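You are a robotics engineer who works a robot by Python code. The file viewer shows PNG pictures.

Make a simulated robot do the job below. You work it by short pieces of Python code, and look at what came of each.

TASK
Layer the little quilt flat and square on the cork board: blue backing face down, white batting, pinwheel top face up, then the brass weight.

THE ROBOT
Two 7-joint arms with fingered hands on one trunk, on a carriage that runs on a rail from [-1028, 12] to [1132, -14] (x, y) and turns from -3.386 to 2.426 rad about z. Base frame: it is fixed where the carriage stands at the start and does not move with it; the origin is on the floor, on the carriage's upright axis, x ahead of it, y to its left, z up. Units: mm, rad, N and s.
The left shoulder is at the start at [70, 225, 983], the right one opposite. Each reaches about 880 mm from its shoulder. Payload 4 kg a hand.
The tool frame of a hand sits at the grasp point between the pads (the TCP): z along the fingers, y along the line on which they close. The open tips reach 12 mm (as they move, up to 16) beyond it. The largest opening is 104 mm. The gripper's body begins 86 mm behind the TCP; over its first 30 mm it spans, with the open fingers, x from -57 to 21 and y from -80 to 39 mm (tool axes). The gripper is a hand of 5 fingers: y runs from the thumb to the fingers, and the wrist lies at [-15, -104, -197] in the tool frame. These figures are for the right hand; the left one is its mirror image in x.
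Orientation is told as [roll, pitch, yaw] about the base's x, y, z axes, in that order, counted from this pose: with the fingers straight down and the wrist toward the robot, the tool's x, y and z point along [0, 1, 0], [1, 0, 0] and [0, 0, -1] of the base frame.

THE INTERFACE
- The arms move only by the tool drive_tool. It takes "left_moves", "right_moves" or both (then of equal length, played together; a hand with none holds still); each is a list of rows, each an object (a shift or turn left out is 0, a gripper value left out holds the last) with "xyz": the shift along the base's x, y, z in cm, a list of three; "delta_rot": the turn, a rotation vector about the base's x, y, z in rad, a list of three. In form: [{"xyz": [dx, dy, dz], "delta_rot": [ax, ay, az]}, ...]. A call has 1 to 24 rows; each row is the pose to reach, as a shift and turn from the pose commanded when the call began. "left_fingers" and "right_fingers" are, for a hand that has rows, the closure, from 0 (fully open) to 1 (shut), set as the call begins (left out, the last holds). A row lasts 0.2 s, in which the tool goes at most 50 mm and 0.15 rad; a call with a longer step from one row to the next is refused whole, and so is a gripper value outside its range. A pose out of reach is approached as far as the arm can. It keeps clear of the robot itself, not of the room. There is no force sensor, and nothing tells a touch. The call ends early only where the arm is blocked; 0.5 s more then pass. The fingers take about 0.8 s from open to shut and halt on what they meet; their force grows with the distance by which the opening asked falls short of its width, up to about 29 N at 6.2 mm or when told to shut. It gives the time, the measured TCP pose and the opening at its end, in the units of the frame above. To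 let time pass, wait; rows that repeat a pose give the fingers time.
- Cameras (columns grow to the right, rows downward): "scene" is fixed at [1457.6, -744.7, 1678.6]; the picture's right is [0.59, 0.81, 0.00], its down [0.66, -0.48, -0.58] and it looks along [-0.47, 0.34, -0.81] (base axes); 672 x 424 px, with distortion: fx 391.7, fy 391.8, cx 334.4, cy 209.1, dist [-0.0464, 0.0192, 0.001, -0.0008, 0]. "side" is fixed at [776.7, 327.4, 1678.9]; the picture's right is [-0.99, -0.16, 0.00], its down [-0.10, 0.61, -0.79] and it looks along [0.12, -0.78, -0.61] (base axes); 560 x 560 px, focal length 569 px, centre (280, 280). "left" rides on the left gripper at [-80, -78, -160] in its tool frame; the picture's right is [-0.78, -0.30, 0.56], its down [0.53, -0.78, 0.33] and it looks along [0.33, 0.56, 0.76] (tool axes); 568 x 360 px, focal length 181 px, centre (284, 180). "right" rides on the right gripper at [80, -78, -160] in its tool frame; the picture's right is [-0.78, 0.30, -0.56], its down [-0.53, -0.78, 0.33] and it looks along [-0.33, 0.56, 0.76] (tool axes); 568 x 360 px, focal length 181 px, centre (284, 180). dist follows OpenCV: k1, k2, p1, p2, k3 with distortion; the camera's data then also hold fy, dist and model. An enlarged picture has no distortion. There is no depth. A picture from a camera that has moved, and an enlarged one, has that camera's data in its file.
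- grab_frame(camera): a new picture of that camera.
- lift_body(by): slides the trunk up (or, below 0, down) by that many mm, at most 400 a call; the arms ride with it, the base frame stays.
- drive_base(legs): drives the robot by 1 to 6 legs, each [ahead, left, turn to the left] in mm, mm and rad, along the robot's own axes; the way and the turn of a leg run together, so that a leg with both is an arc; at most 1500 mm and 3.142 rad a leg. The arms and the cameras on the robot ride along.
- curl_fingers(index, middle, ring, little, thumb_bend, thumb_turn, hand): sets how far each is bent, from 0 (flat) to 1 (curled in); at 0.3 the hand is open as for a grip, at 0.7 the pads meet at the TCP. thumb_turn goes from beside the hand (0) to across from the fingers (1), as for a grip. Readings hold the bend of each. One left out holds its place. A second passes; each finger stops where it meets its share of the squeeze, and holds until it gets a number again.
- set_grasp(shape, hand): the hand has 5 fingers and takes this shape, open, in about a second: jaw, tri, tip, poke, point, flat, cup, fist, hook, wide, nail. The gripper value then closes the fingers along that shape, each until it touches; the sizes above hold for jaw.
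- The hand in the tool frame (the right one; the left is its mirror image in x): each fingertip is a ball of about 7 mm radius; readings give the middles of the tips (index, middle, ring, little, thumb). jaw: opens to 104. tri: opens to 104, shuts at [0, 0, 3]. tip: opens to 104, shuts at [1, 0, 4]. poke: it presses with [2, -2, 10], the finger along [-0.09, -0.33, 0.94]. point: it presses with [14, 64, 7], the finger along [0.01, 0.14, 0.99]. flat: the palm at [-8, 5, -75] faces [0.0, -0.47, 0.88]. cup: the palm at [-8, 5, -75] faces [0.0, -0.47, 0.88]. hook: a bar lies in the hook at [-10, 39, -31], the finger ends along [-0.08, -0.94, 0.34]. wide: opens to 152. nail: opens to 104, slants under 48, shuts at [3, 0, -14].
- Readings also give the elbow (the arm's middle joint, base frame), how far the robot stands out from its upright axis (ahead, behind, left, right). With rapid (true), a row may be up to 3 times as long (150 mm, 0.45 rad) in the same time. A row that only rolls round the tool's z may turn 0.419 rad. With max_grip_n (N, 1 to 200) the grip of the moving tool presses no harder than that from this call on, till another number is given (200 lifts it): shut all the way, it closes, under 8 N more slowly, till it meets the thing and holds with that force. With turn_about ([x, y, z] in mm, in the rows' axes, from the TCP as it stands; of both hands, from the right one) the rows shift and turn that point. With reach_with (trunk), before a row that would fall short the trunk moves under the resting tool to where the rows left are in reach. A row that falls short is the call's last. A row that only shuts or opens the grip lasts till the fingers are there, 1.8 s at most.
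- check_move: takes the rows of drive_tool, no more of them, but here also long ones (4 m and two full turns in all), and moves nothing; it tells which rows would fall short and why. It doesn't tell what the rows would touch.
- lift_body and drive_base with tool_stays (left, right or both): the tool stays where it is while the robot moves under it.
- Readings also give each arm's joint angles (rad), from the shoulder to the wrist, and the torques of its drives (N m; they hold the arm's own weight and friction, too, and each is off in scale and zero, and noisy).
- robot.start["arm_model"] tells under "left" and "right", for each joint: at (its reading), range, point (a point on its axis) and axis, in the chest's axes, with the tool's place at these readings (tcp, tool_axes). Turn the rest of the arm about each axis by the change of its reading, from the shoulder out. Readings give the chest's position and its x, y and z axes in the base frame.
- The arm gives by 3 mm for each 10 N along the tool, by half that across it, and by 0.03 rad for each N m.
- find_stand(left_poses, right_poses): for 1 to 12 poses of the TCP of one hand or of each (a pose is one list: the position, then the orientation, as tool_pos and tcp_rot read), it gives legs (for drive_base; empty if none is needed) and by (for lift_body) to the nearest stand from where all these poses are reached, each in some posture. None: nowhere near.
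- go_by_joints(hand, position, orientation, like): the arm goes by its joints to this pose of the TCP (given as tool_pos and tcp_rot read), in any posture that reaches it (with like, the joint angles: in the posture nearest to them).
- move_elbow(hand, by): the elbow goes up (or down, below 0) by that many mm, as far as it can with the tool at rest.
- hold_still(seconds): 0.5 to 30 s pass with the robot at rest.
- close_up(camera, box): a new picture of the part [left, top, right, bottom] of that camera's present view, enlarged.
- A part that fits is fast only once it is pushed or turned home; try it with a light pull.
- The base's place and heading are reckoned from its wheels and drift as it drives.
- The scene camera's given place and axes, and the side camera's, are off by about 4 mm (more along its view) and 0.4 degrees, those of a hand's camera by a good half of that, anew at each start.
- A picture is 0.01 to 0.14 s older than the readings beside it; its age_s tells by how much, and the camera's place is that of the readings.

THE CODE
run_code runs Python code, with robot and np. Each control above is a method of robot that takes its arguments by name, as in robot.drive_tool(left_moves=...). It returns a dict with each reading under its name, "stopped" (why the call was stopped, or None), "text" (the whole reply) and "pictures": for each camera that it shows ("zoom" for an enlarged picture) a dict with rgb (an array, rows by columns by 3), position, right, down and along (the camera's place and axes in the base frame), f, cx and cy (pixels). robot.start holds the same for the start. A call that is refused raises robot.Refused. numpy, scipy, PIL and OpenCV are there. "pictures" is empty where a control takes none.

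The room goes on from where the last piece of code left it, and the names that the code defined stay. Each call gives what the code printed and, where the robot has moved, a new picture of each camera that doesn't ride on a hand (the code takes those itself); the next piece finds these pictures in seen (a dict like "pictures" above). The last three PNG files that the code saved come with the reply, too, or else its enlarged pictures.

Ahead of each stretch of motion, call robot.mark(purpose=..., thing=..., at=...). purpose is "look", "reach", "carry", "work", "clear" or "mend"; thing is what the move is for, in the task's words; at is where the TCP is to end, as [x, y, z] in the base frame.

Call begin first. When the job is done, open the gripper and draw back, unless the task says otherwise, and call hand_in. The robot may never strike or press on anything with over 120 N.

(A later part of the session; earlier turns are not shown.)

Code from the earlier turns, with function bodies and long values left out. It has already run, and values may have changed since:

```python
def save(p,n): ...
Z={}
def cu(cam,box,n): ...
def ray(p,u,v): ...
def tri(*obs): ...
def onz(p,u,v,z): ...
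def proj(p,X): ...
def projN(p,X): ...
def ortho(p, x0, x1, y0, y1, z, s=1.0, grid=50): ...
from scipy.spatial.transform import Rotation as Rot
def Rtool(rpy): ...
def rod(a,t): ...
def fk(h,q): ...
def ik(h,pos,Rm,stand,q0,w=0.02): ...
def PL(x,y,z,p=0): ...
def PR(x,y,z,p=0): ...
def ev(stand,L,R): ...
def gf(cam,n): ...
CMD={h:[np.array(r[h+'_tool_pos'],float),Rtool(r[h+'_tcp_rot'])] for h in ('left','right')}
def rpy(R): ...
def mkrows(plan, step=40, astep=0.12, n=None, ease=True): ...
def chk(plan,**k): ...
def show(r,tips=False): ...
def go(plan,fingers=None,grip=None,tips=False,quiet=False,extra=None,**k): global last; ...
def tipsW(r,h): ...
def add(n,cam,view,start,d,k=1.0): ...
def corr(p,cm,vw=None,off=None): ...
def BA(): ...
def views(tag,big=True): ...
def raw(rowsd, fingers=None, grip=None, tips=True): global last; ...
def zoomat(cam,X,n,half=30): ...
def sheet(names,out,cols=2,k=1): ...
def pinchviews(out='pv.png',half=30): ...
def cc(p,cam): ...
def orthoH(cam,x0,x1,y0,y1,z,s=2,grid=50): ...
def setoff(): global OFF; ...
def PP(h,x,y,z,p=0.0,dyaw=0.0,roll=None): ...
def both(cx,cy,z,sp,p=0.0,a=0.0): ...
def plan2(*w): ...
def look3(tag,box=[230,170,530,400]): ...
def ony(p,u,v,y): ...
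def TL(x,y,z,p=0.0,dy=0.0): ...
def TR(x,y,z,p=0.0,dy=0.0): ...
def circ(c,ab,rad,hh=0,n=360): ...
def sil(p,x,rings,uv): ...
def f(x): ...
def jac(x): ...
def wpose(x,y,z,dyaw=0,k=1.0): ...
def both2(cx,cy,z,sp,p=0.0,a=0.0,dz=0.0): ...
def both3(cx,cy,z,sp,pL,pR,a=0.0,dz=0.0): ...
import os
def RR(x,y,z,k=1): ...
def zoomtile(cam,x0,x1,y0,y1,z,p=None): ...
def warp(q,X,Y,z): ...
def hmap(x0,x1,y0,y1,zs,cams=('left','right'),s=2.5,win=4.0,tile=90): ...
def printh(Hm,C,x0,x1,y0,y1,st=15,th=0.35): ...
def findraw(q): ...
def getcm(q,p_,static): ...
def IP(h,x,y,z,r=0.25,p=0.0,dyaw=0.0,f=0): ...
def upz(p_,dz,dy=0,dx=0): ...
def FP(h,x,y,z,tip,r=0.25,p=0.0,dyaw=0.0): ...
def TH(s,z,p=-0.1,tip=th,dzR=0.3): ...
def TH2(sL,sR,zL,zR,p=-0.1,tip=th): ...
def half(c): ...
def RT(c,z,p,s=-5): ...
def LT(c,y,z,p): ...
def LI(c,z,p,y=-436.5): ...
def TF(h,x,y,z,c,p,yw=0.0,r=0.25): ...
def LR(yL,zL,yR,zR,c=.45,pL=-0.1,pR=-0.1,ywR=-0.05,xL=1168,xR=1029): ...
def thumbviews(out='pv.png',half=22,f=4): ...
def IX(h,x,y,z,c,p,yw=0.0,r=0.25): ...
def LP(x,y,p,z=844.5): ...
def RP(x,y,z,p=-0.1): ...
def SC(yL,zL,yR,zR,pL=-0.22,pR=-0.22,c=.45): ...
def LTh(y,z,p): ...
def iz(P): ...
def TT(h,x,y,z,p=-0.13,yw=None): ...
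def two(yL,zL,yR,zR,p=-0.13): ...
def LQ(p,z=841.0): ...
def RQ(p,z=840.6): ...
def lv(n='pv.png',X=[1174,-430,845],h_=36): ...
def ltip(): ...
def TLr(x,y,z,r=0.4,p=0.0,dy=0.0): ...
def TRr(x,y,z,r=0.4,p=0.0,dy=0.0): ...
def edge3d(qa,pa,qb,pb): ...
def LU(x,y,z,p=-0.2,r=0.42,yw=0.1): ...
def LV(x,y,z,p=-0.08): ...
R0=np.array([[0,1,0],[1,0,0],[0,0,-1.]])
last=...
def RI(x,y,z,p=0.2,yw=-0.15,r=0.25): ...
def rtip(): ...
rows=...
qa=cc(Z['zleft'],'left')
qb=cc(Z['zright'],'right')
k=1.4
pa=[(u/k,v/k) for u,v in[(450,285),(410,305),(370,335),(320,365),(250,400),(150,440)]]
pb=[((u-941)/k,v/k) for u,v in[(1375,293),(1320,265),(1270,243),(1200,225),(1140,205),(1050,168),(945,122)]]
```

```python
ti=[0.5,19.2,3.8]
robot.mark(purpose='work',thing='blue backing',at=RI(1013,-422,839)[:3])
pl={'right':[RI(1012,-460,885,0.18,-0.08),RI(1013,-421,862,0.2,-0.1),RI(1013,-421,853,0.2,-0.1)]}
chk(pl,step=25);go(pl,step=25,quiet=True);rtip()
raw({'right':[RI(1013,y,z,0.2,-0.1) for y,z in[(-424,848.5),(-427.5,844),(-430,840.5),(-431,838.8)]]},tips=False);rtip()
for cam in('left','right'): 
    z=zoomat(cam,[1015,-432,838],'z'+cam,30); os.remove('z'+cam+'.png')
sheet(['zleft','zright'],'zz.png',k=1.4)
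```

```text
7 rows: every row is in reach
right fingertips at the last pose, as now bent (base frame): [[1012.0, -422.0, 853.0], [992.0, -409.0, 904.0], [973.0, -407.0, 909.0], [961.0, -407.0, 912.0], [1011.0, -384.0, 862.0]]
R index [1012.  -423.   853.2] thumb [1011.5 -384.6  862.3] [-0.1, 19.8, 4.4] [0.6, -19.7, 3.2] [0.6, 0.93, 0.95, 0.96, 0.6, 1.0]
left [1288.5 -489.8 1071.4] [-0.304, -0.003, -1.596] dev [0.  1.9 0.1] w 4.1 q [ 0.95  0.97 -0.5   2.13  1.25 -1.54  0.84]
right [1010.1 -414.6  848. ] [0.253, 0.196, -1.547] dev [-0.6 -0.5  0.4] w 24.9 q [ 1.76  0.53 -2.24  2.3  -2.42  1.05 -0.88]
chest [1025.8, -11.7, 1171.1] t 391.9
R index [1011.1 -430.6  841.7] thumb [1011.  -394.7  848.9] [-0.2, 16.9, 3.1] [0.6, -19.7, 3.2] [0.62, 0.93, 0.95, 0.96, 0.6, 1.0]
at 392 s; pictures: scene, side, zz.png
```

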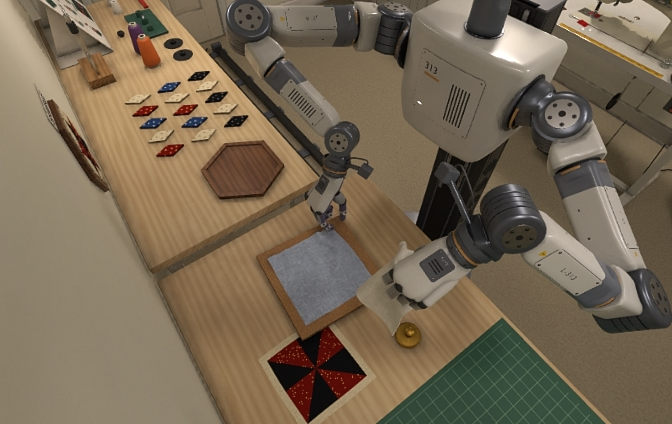

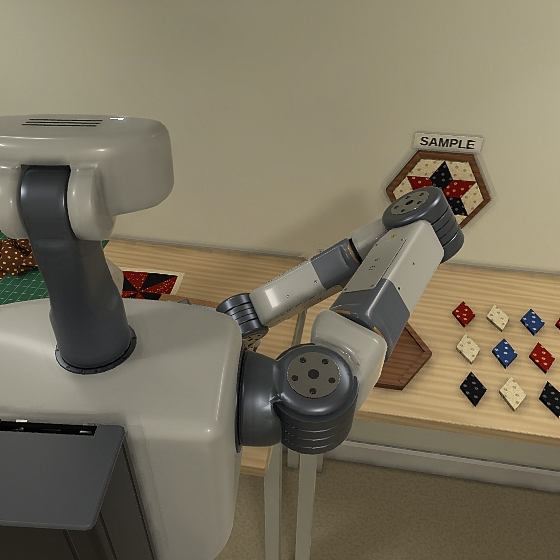

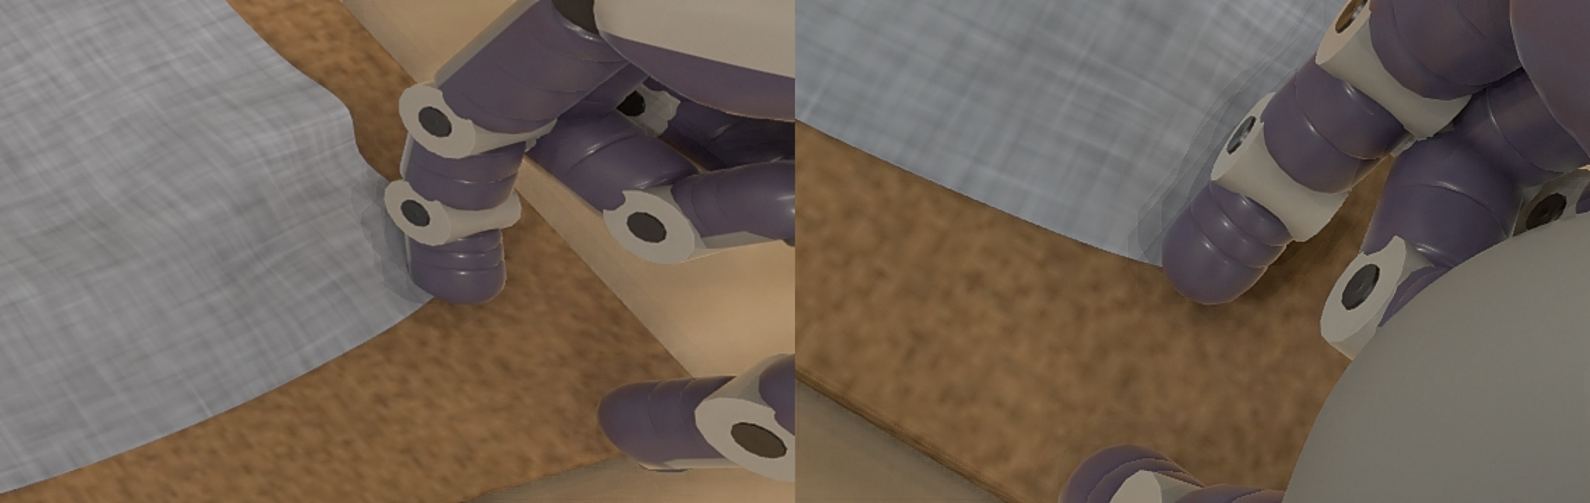

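```python
raw({'right':[RI(1012.5,y,z,0.2,-0.1) for y,z in[(-428,838.8),(-424.5,838.8),(-421.5,838.8),(-420,838.8),(-420,838.8),(-420.5,843),(-424,858),(-432,880),(-440,900),(-442,905)]]},tips=False);rtip()
sheet([orthoH(c,950,1260,-660,-340,833,2.4,25) for c in('scene','right')],'o.png',cols=2)
for cam in('left','right'): 
    z=zoomat(cam,[1015,-432,838],'z'+cam,30); os.remove('z'+cam+'.png')
sheet(['zleft','zright'],'zz.png',k=1.4)
```

```text
left [1288.7 -490.1 1071.2] [-0.304, -0.001, -1.596] dev [ 0.2  1.6 -0.1] w 4.1 q [ 0.96  0.97 -0.5   2.12  1.25 -1.55  0.85]
right [1010.5 -423.5  913.7] [0.251, 0.198, -1.547] dev [ 0.3  1.6 -0.1] w 26.4 q [ 1.95  0.58 -2.17  2.34 -2.17  1.03 -1.  ]
chest [1025.6, -12.0, 1168.0] t 394.4
R index [1012.5 -441.6  906.7] thumb [1011.4 -403.6  914.7] [0.7, 19.2, 3.6] [0.6, -19.7, 3.2] [0.61, 0.93, 0.95, 0.96, 0.6, 1.0]
at 394 s; pictures: scene, side, o.png, zz.png
```

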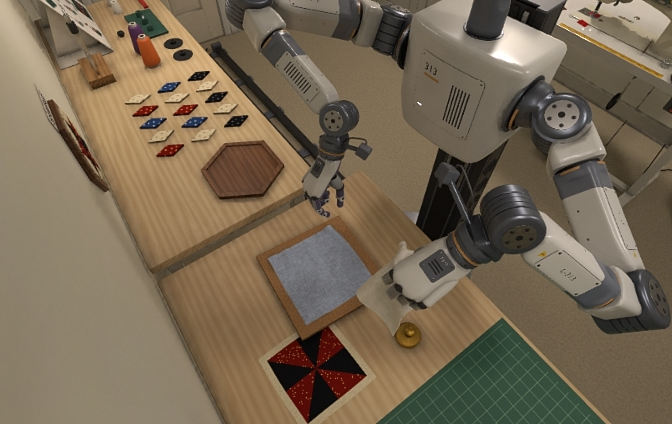

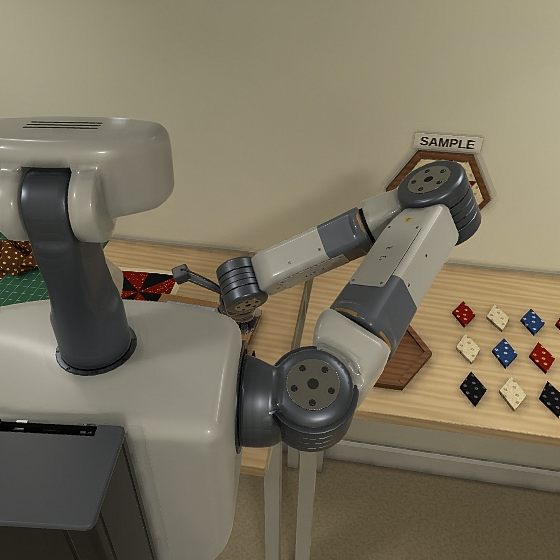

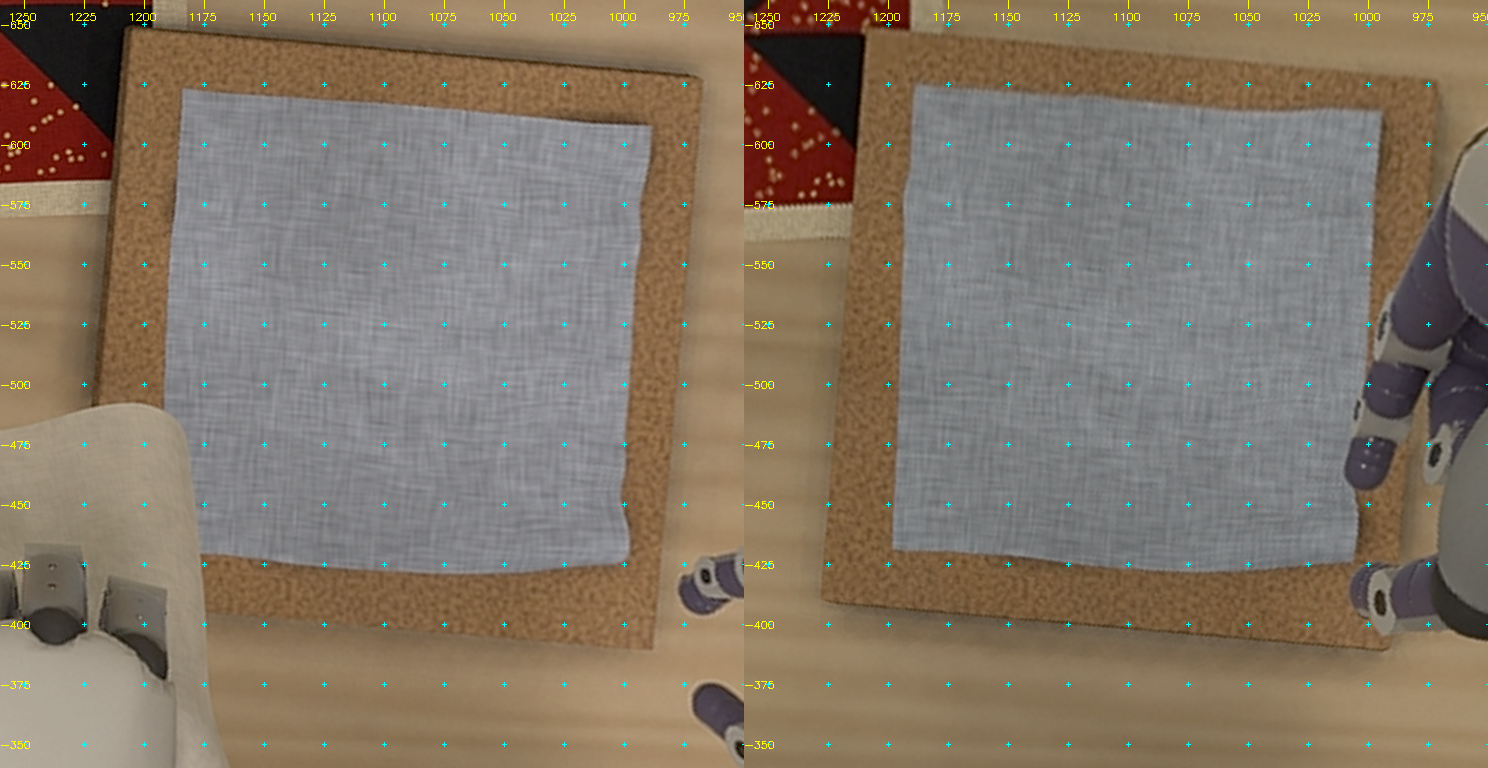

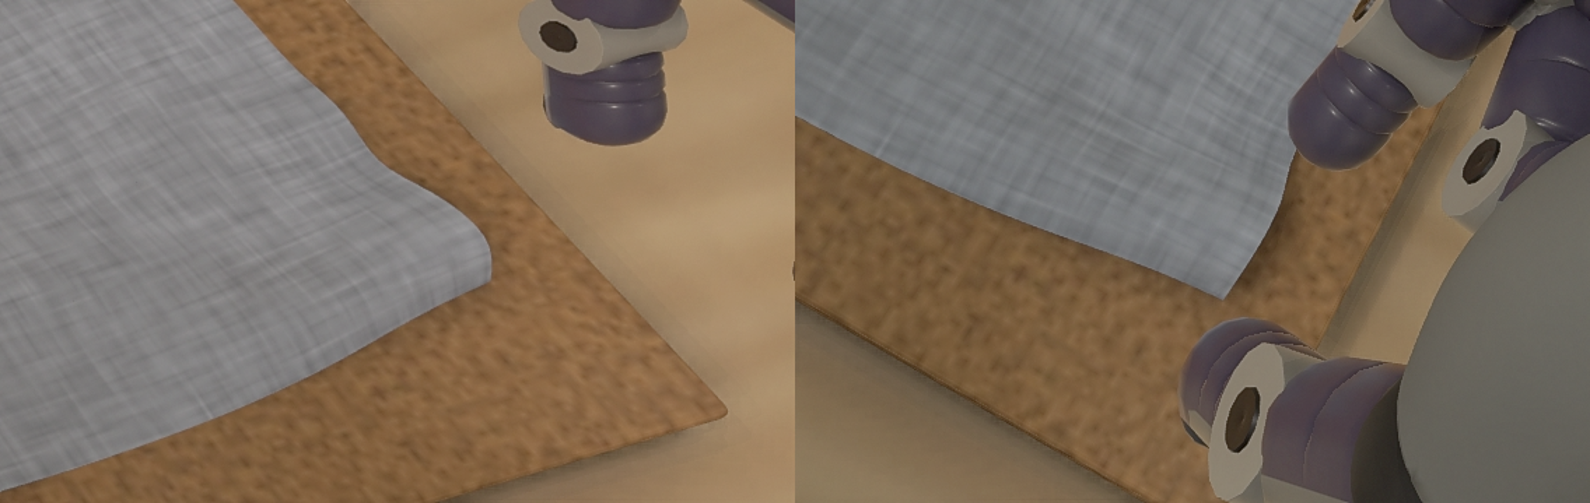

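```python
X=np.array([1230,-460,1010])
for cam,hf in(('left',75),('right',110),('scene',70),('side',70)): 
    z=zoomat(cam,X,'z'+cam,hf); os.remove('z'+cam+'.png')
sheet(['zleft','zright','zscene','zside'],'zz.png',k=1.4)
gf('right','r')
```

```text
at 394 s; pictures: zz.png, r.png
```

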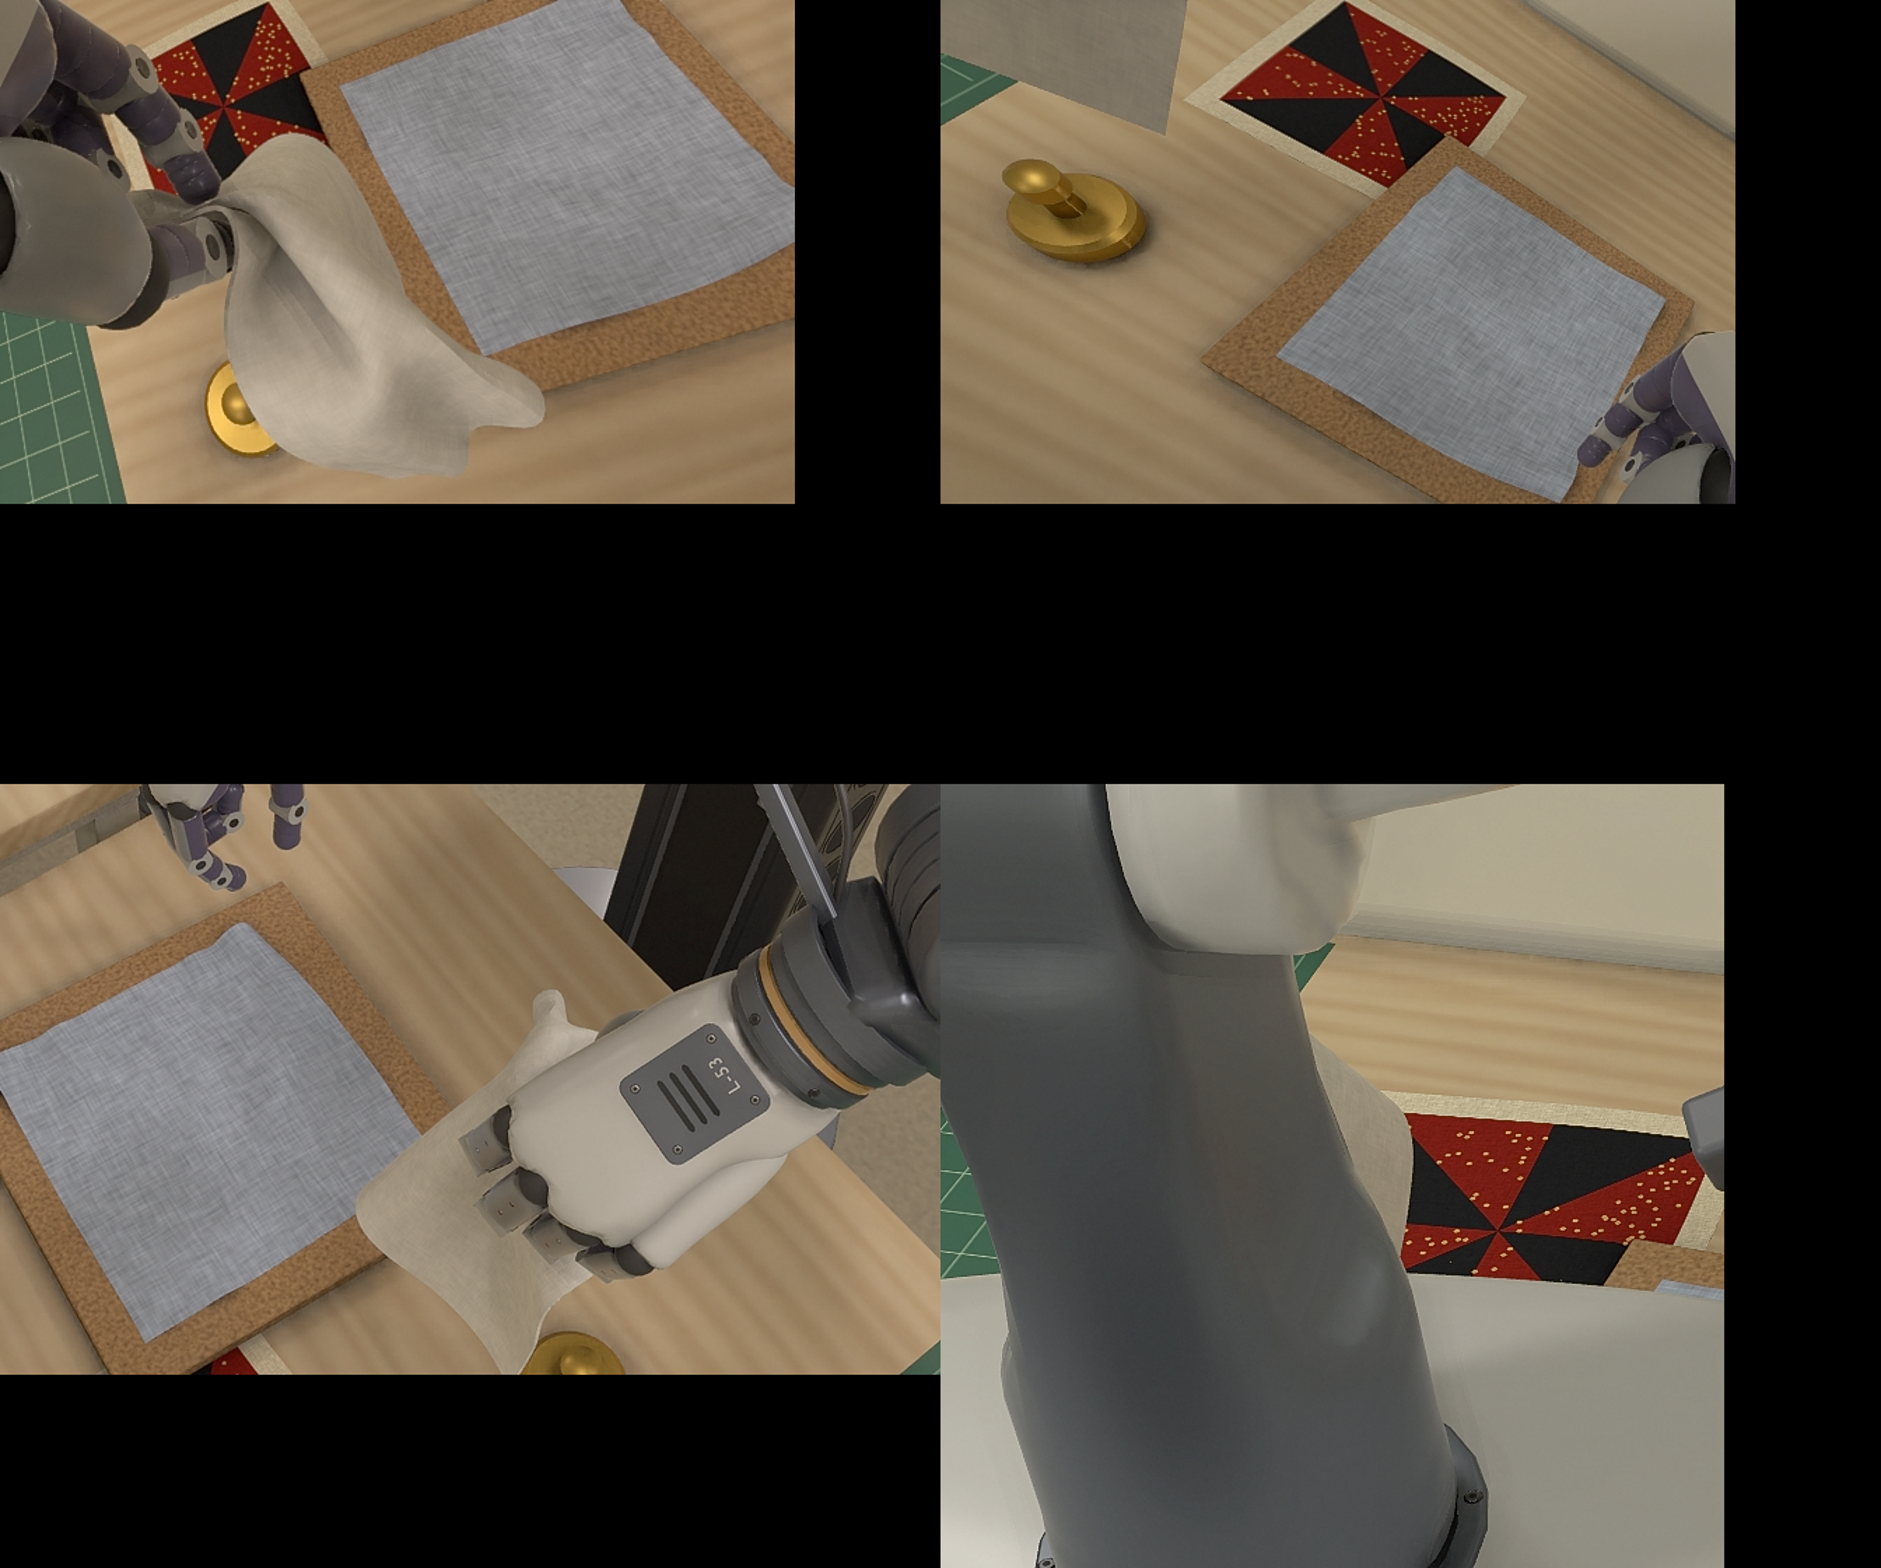

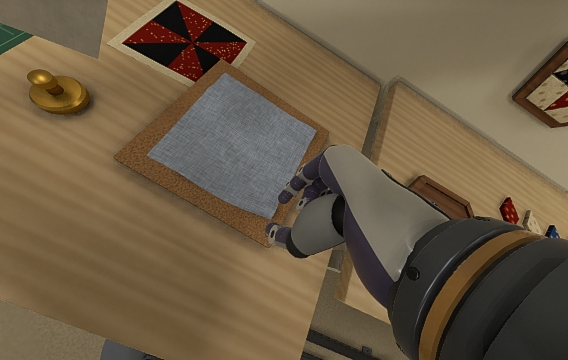

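```python
k=1.4
qa=cc(Z['zleft'],'left');qb=cc(Z['zright'],'right');qs=cc(Z['zscene'],'scene')
print('omega',tri((qa,543/k,408/k),(qs,548/k,(993-784)/k)))
print('bulge',tri((qa,300/k,135/k),(qs,357/k,(1215-784)/k)))
for z in(940,960,980,1000): print(z,'NR',onz(qa,465/k,470/k,z),'FRcorner',onz(qb,(1166-941)/k,135/k,z-50),'FL',onz(qs,515/k,(1385-784)/k,z))
print(robot.start['arm_model']['right'])
print(last['chest position'],last['trunk travel left (down, up)'],last['left_elbow'],last['right_elbow'])
```

```text
omega (array([1218.5, -405.4, 1021.2]), [1.2, 1.2])
bulge (array([1240.5, -534.3,  982.3]), [0.8, 0.8])
940 NR [1243.2 -392.8  940. ] FRcorner [1275.1 -495.6  890. ] FL [1333.3 -514.2  940. ]
960 NR [1244.5 -394.2  960. ] FRcorner [1253.5 -484.5  910. ] FL [1336.7 -520.5  960. ]
980 NR [1245.8 -395.6  980. ] FRcorner [1231.9 -473.4  930. ] FL [1340.  -526.7  980. ]
1000 NR [1247. -397. 1000.] FRcorner [1210.2 -462.3  950. ] FL [1343.3 -533.  1000. ]
{'at': [1.17373, 1.12766, -0.51854, 1.95058, -1.90799, 1.7565, -2.56912], 'range': [[-1.15192, 2.96706], [-0.40143, 2.56563], [-2.56563, 2.56563], [0.03491, 2.51327], [-2.86234, 2.86234], [-2.00713, 2.00713], [-3.00197, 3.00197]], 'point': [[70.0, -155.0, 0.0], [70.0, -225.0, 0.0], [110.3, -317.2, -16.9], [219.4, -527.9, -43.8], [288.5, -488.6, 23.7], [407.9, -372.8, 164.0], [441.0, -372.8, 120.1]], 'axis': [[0.0, -1.0, 0.0], [-0.3867, 0.0, -0.9222], [0.3955, -0.9034, -0.1659], [-0.5319, -0.3725, 0.7604], [0.5488, 0.5323, 0.6446], [-0.4326, 0.8406, -0.3258], [0.6018, 0.0001, -0.7987]], 'slides': [False, False, False, False, False, False, False], 'tcp': [512.4, -357.8, -33.2], 'tool_axes': [[0.0, 1.0, 0.0001], [1.0, 0.0, -0.0001], [-0.0001, 0.0001, -1.0]]}
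[1025.6, -12.0, 1168.0] [-663.0, 277.0] [1547.6, -204.0, 1069.9] [662.9, -399.7, 1268.4]
at 394 s; pictures: none, as the robot has not moved
```

```python
pl={'left':[LU(1240,-530,1085,0.0,0.3),LU(1175,-590,1095,0.0,0.3)],
    'right':[TRr(1005,-455,990,0.45,0.0,0.05),TRr(1020,-490,1050,0.7,-0.2,0.2)]}
robot.mark(purpose='reach',thing='white batting',at=[1120,-505,1030])
c=chk(pl,step=28)
if 'every row is in reach' in c['text']:
    go(pl,step=28,tips=True,fingers={'right':0.6})
    X=np.array([1130,-540,1030])
    for cam,hf in(('left',75),('right',100),('scene',70),('side',70)): 
        z=zoomat(cam,X,'z'+cam,hf); os.remove('z'+cam+'.png')
    sheet(['zleft','zright','zscene','zside'],'zz.png',k=1.4)
```

```text
8 rows: every row is in reach
left fingertips at the last pose, as now bent (base frame): [[1173.0, -602.0, 1099.0], [1201.0, -599.0, 1139.0], [1218.0, -595.0, 1142.0], [1231.0, -594.0, 1144.0], [1175.0, -585.0, 1092.0]]
right fingertips at the last pose, as now bent (base frame): [[1029.0, -507.0, 1050.0], [983.0, -493.0, 1078.0], [964.0, -495.0, 1074.0], [952.0, -499.0, 1071.0], [1016.0, -471.0, 1043.0]]
left [1178.6 -600.7 1096.8] [-0.299, -0.002, -1.596] dev [0.1 1.  0.5] w 4.1 q [ 1.23  0.53 -0.74  1.76  1.01 -1.61  0.88]
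   tool [[-6.6, 1.0, -1.7], [8.7, -3.6, -46.0], [24.5, -7.3, -54.8], [36.3, -8.9, -61.6], [-2.4, -16.0, 5.1]] bend [0.73, 0.93, 0.95, 0.96, 0.7, 1.0]
   index [1172.8 -601.5 1100.4] thumb [1175.2 -584.6 1092.6] others z [1138.2 1141.9 1145. ] tau [14.16 -1.62  8.1   1.62 -0.49  1.23 -0.17]
right [1020.4 -489.9 1048. ] [0.697, -0.196, -1.249] dev [ 0.4  0.1 -2. ] w 42.5 q [ 2.02  0.99 -2.09  2.29 -2.37  0.42 -1.31]
   tool [[0.1, 28.4, 4.2], [-8.9, -3.7, -47.1], [-25.3, -6.1, -56.2], [-37.1, -8.0, -61.8], [-0.3, -29.6, 2.7]] bend [0.54, 0.93, 0.95, 0.96, 0.54, 1.0]
   index [1032.  -516.  1050.4] thumb [1012.8 -462.3 1040. ] others z [1077.1 1073.1 1069.6] tau [ 9.41 -2.51  6.27 -1.1  -0.52 -0.31 -0.01]
chest [1025.2, -12.3, 1171.0] t 396.5
at 398 s; pictures: scene, side, zz.png
```

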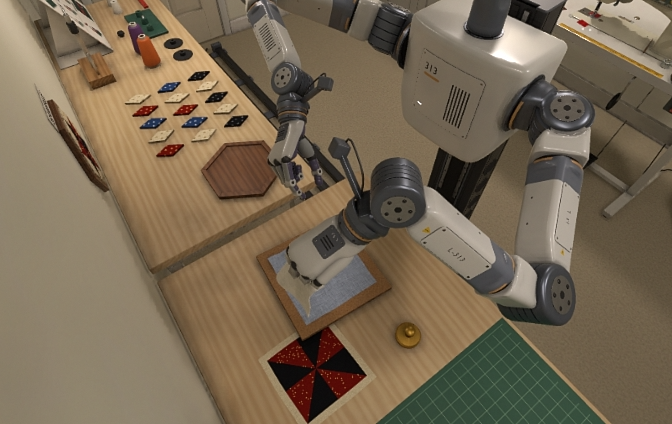

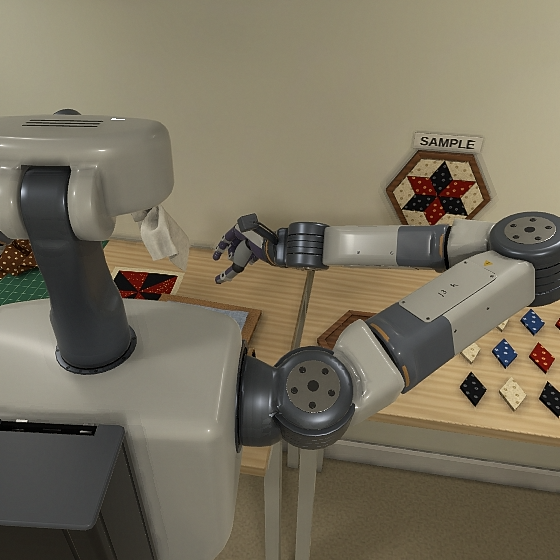

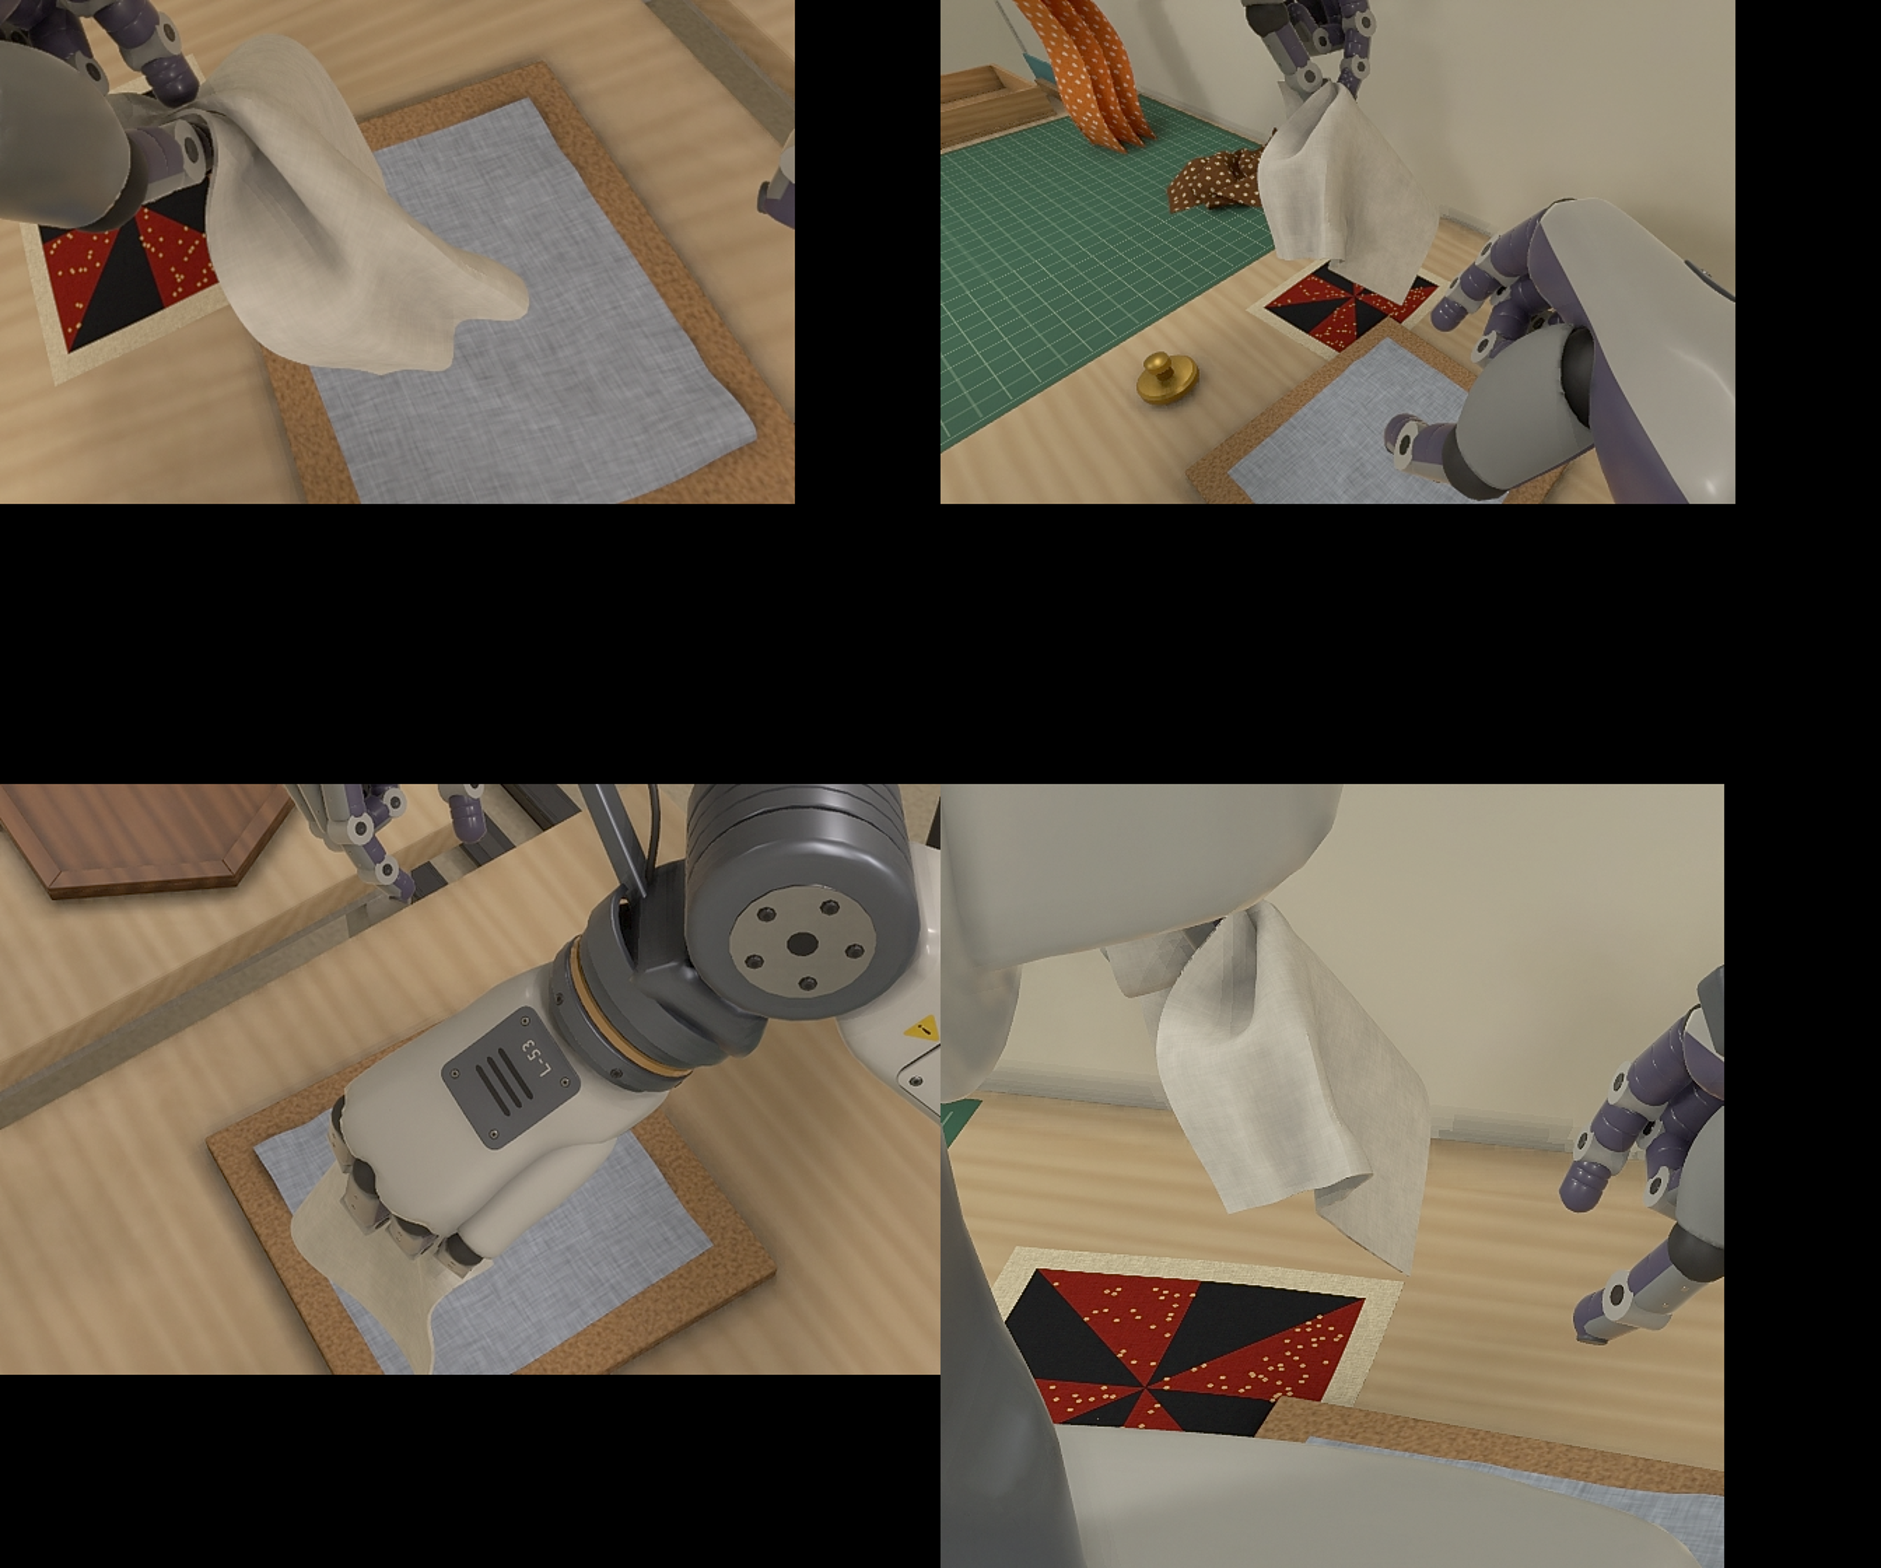

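```python
X=np.array([1130,-540,1020])
for cam,hf in(('left',60),('right',50),('side',45)): 
    z=zoomat(cam,X,'z'+cam,hf); os.remove('z'+cam+'.png')
sheet(['zleft','zright','zside'],'zz.png',k=1.5)
```

```text
at 398 s; pictures: zz.png
```

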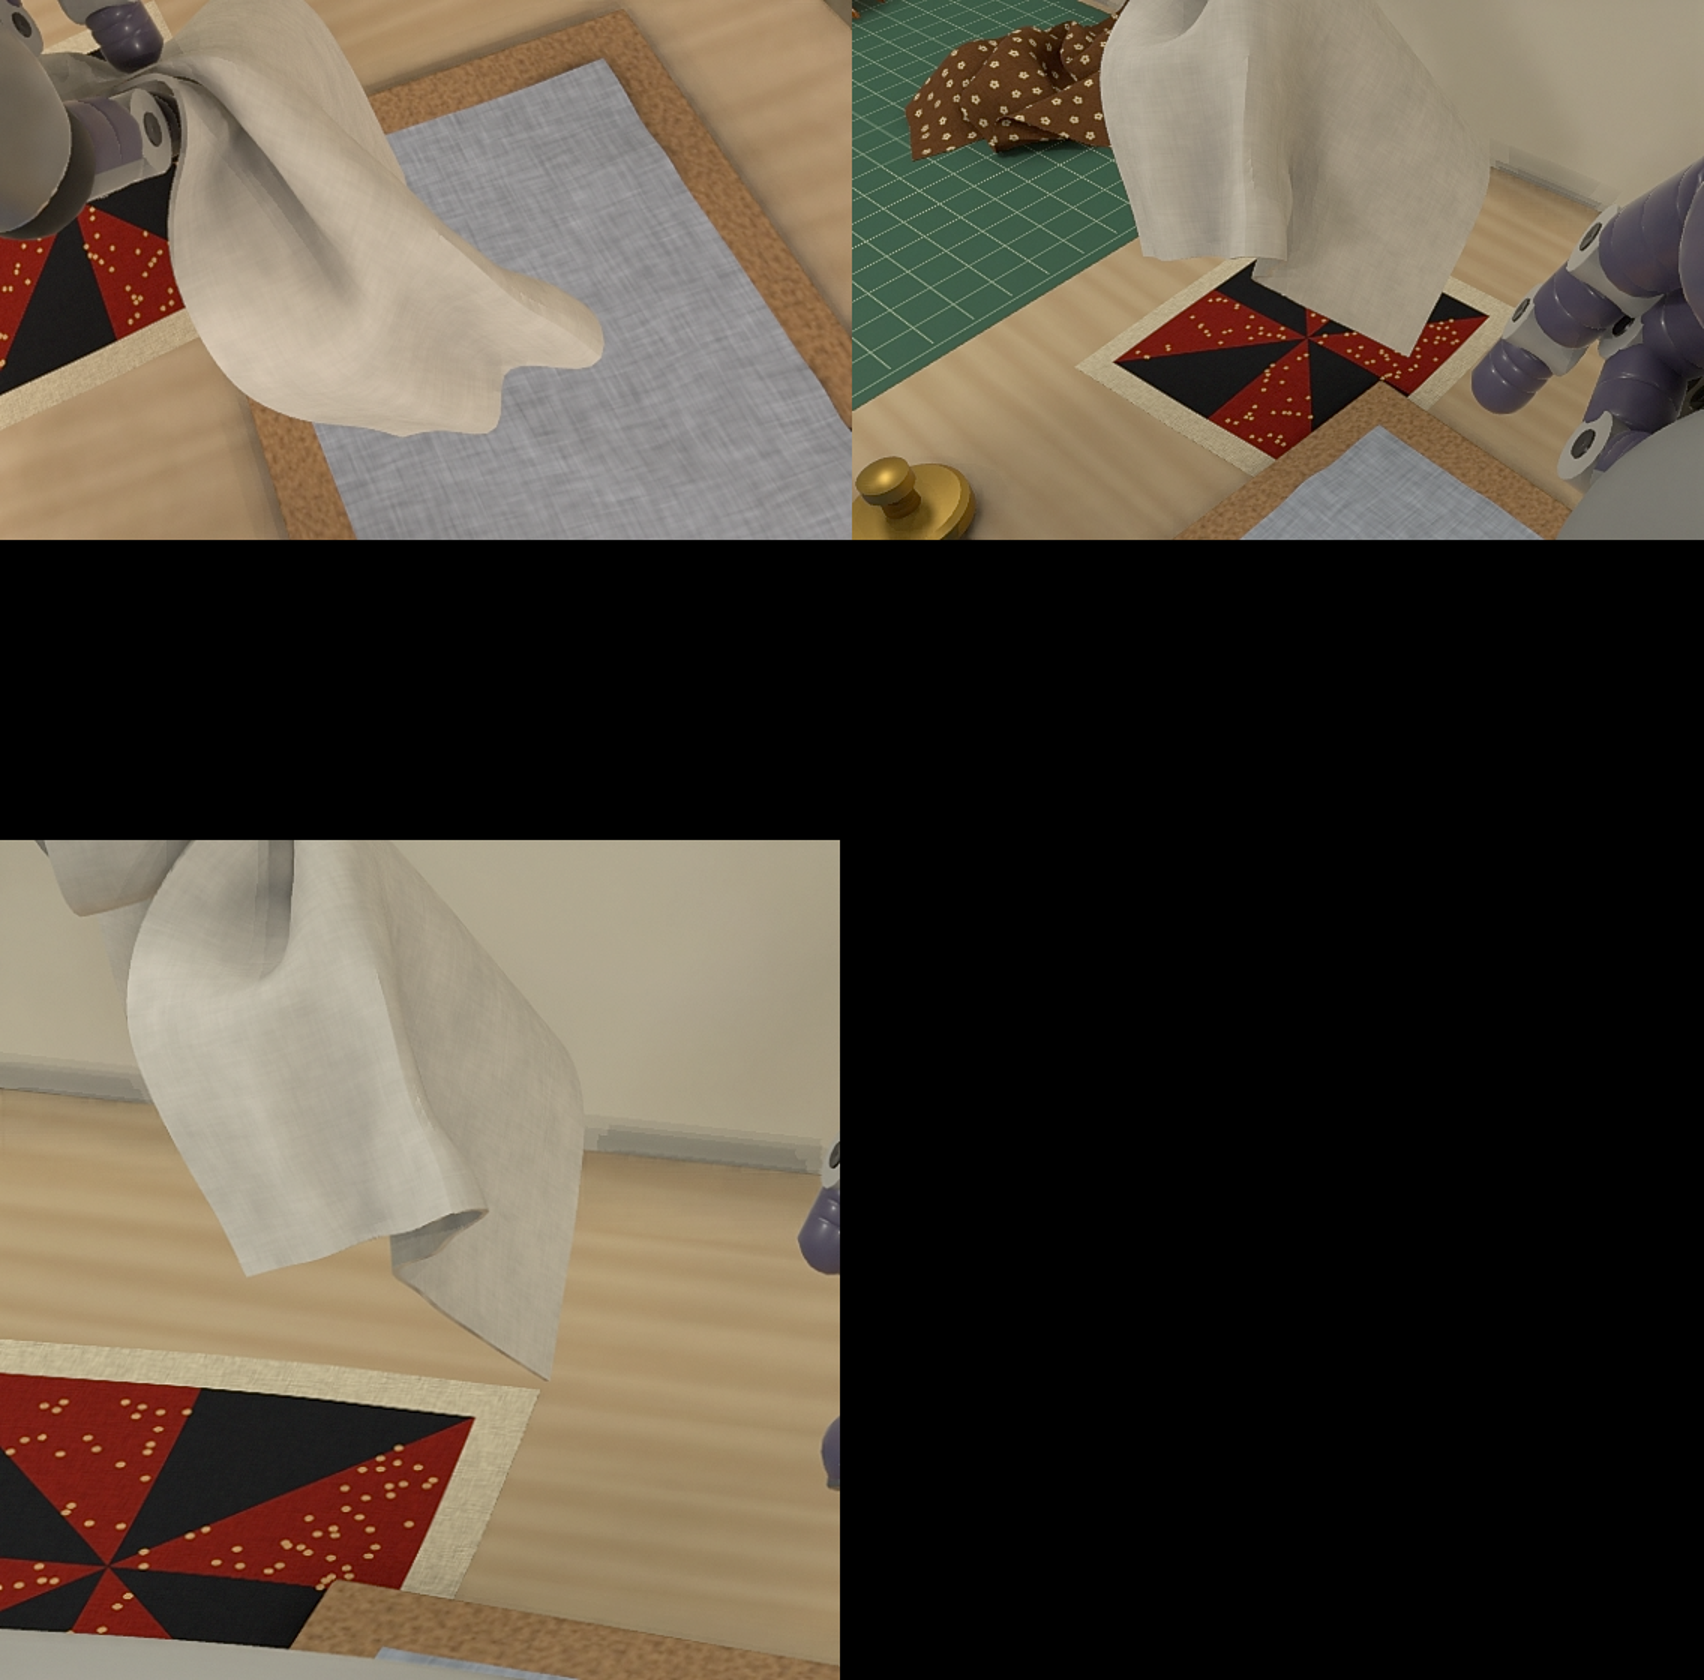

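```python
k=1.5
qa=cc(Z['zleft'],'left');qb=cc(Z['zright'],'right')
try: qd=cc(Z['zside'],'side')
except Exception as e: print('no side cal',e);qd=Z['zside']
L=lambda u,v:(qa,u/k,v/k);Rr=lambda u,v:(qb,(u-852)/k,v/k);S=lambda u,v:(qd,u/k,(v-840)/k)
print('NR',tri(L(402,436),Rr(1142,256)),tri(L(402,436),Rr(1142,256),S(248,1276)))
print('FR',tri(Rr(1410,357),S(549,1381)))
print('crest',tri(L(603,345),S(488,1211)),tri(L(603,345),Rr(1275,258)))
print('knee',tri(L(495,432),Rr(1205,260)),tri(L(495,432),S(335,1253)))
pa=[(u/k,v/k) for u,v in[(172,230),(182,300),(210,355),(250,395),(300,417),(350,428)]]
pb=[((u-852)/k,v/k) for u,v in[(1125,0),(1105,45),(1101,75),(1105,115),(1118,165),(1130,210),(1142,256)]]
for r_ in edge3d(qa,pa,qb,pb): print(r_)
pb=[(u/k,(v-840)/k) for u,v in[(190,843),(150,900),(132,950),(127,1000),(135,1050),(160,1105),(200,1180),(248,1276)]]
for r_ in edge3d(qa,pa,qd,pb): print('s',r_)
```

```text
NR (array([1157.3, -512.4, 1028.2]), [0.2, 0.2]) (array([1156.7, -512.5, 1028.8]), [0.7, 0.3, 0.8])
FR (array([1118.6, -578.8,  956.8]), [0.3, 0.3])
crest (array([1106.4, -516. , 1047.8]), [2.7, 2.7]) (array([1107.1, -516.9, 1047.2]), [2.6, 2.6])
knee (array([1134.7, -511.4, 1036.7]), [5.4, 5.4]) (array([1136.3, -508. , 1040.1]), [1.8, 1.8])
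(array([1187.7, -558. , 1082.5]), [8.1, 8.1])
(array([1187.7, -550. , 1083.3]), [1.3, 1.3])
(array([1186.6, -540. , 1076.8]), [0.0, 0.0])
(array([1183.4, -530.9, 1063.9]), [0.0, 0.0])
(array([1174.9, -524.1, 1062.4]), [0.5, 0.5])
(array([1165.6, -519. , 1068.1]), [0.4, 0.4])
s (array([1195.8, -581.3, 1006.4]), [0.0, 0.0])
s (array([1191.6, -554.7, 1057.5]), [0.0, 0.0])
s (array([1185.8, -540.4, 1075.8]), [1.0, 1.0])
s (array([1180.5, -530.4, 1082.8]), [0.3, 0.3])
s (array([1170.6, -523.9, 1107.1]), [0.0, 0.0])
s (array([1162.8, -520.2, 1119.7]), [0.0, 0.0])
at 398 s; pictures: none, as the robot has not moved
```

```python
print('foot',tri(Rr(1254,277),S(395,1275)))
for u,v in[(1300,300),(1350,326)]:
    print('right edge',edge3d(qb,[((u-852)/k,v/k)],qd,[(395/k,(1275-840)/k),(440/k,(1310-840)/k),(549/k,(1381-840)/k)]))
for u,v in[(1425,322),(1445,280),(1468,230),(1486,190)]:
    print('far edge',edge3d(qb,[((u-852)/k,v/k)],qd,[(a/k,(b-840)/k) for a,b in[(549,1381),(562,1310),(573,1230),(581,1160),(583,1110)]]))
```

```text
foot (array([1131.4, -530. , 1020.4]), [0.5, 0.5])
right edge [(array([1130. , -544. , 1002.8]), [0.0, 0.0])]
right edge [(array([1125.2, -558.6,  983.3]), [0.0, 0.0])]
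far edge [(array([1117.5, -587.2,  967.9]), [0.0, 0.0])]
far edge [(array([1117.6, -599.4,  979. ]), [0.0, 0.0])]
far edge [(array([1118.4, -614.5,  991.5]), [0.0, 0.0])]
far edge [(array([1122.5, -631.1,  996.1]), [1.3, 1.3])]
at 398 s; pictures: none, as the robot has not moved
```

```python
def rpy(Rm): return list(Rot.from_matrix(Rm@R0.T).as_euler('xyz'))
def frame(y,z):
    y=np.array(y,float);y/=np.linalg.norm(y);z=np.array(z,float);z-=y*(y@z);z/=np.linalg.norm(z);return np.stack([np.cross(y,z),y,z],1)
def Rz(a): return Rot.from_euler('z',a).as_matrix()
PL0=CMD['left'][0].copy();RL0=CMD['left'][1].copy()
Pg=np.array([1121,-580.5,976.]);ng=np.array([-0.976,0.131,0.137]);zg=np.array([-0.13,-0.99,0.0])
def cand(a,G):
    G=np.array(G,float);PL=G-Rz(a)@(Pg-PL0);Lp=list(PL)+rpy(Rz(a)@RL0)
    Rg=frame(Rz(a)@ng,Rz(a)@zg);return Lp,list(G-60*Rg[:,2])+rpy(Rg),list(G)+rpy(Rg)
for a,G in[(0.5,(1090,-590,1000)),(0.7,(1100,-600,1000)),(0.9,(1100,-610,1000))]:
    Lp,pre,gr=cand(a,G);print(a,np.round(Lp,2),np.round(pre,2))
    c=chk({'left':[Lp,Lp],'right':[pre,gr]},step=30)
```

```text
0.5 [1150.6  -581.01 1120.26   -0.3     0.     -1.09] [1068.49 -533.99  999.98    1.57   -0.14   -2.78]
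19 rows: right hand would fall short: row 4, 5, 6, 7, 8, 9, 10, 11, 12, 13, 14, 15, 16, 17, 18, 19 (row 4: the arm would meet the robot's body; short by 2.0 mm and 0.07 rad; another posture of the arm reaches the last pose; with reach_with the robot looks for a place from which the rows are in reach)
left fingertips at the last pose, as now bent (base frame): [[1146.0, -584.0, 1123.0], [1169.0, -568.0, 1163.0], [1183.0, -556.0, 1166.0], [1193.0, -549.0, 1168.0], [1140.0, -568.0, 1116.0]]
right fingertips at the last pose, as now bent (base frame): [[1066.0, -603.0, 1003.0], [1075.0, -545.0, 990.0], [1073.0, -536.0, 973.0], [1071.0, -531.0, 962.0], [1118.0, -582.0, 995.0]]
0.7 [1157.6  -579.15 1120.26   -0.3     0.     -0.89] [1067.79 -549.38  999.98    1.57   -0.14   -2.58]
18 rows: right hand would fall short: row 5, 6, 7, 8, 9, 10, 11, 12, 13, 14, 15, 16, 17, 18 (row 5: the arm would meet the robot's body; short by 5.0 mm and 0.105 rad; another posture of the arm reaches the last pose; with reach_with the robot looks for a place from which the rows are in reach)
left fingertips at the last pose, as now bent (base frame): [[1154.0, -583.0, 1123.0], [1173.0, -562.0, 1163.0], [1184.0, -548.0, 1166.0], [1193.0, -540.0, 1168.0], [1145.0, -568.0, 1116.0]]
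right fingertips at the last pose, as now bent (base frame): [[1079.0, -618.0, 1003.0], [1077.0, -559.0, 990.0], [1073.0, -551.0, 973.0], [1069.0, -546.0, 962.0], [1126.0, -587.0, 995.0]]
0.9 [1152.31 -578.13 1120.26   -0.3     0.     -0.69] [1058.38 -566.78  999.98    1.57   -0.14   -2.38]
16 rows: right hand would fall short: row 6, 7, 8, 9, 10, 11, 12, 13, 14, 15, 16 (row 6: the arm would meet the robot's body; short by 6.0 mm and 0.087 rad; another posture of the arm reaches the last pose; with reach_with the robot looks for a place from which the rows are in reach)
left fingertips at the last pose, as now bent (base frame): [[1149.0, -583.0, 1123.0], [1164.0, -559.0, 1163.0], [1172.0, -542.0, 1166.0], [1179.0, -532.0, 1168.0], [1137.0, -570.0, 1116.0]]
right fingertips at the last pose, as now bent (base frame): [[1083.0, -632.0, 1003.0], [1069.0, -574.0, 990.0], [1064.0, -567.0, 973.0], [1059.0, -563.0, 962.0], [1123.0, -592.0, 995.0]]
at 398 s; pictures: scene, side
```

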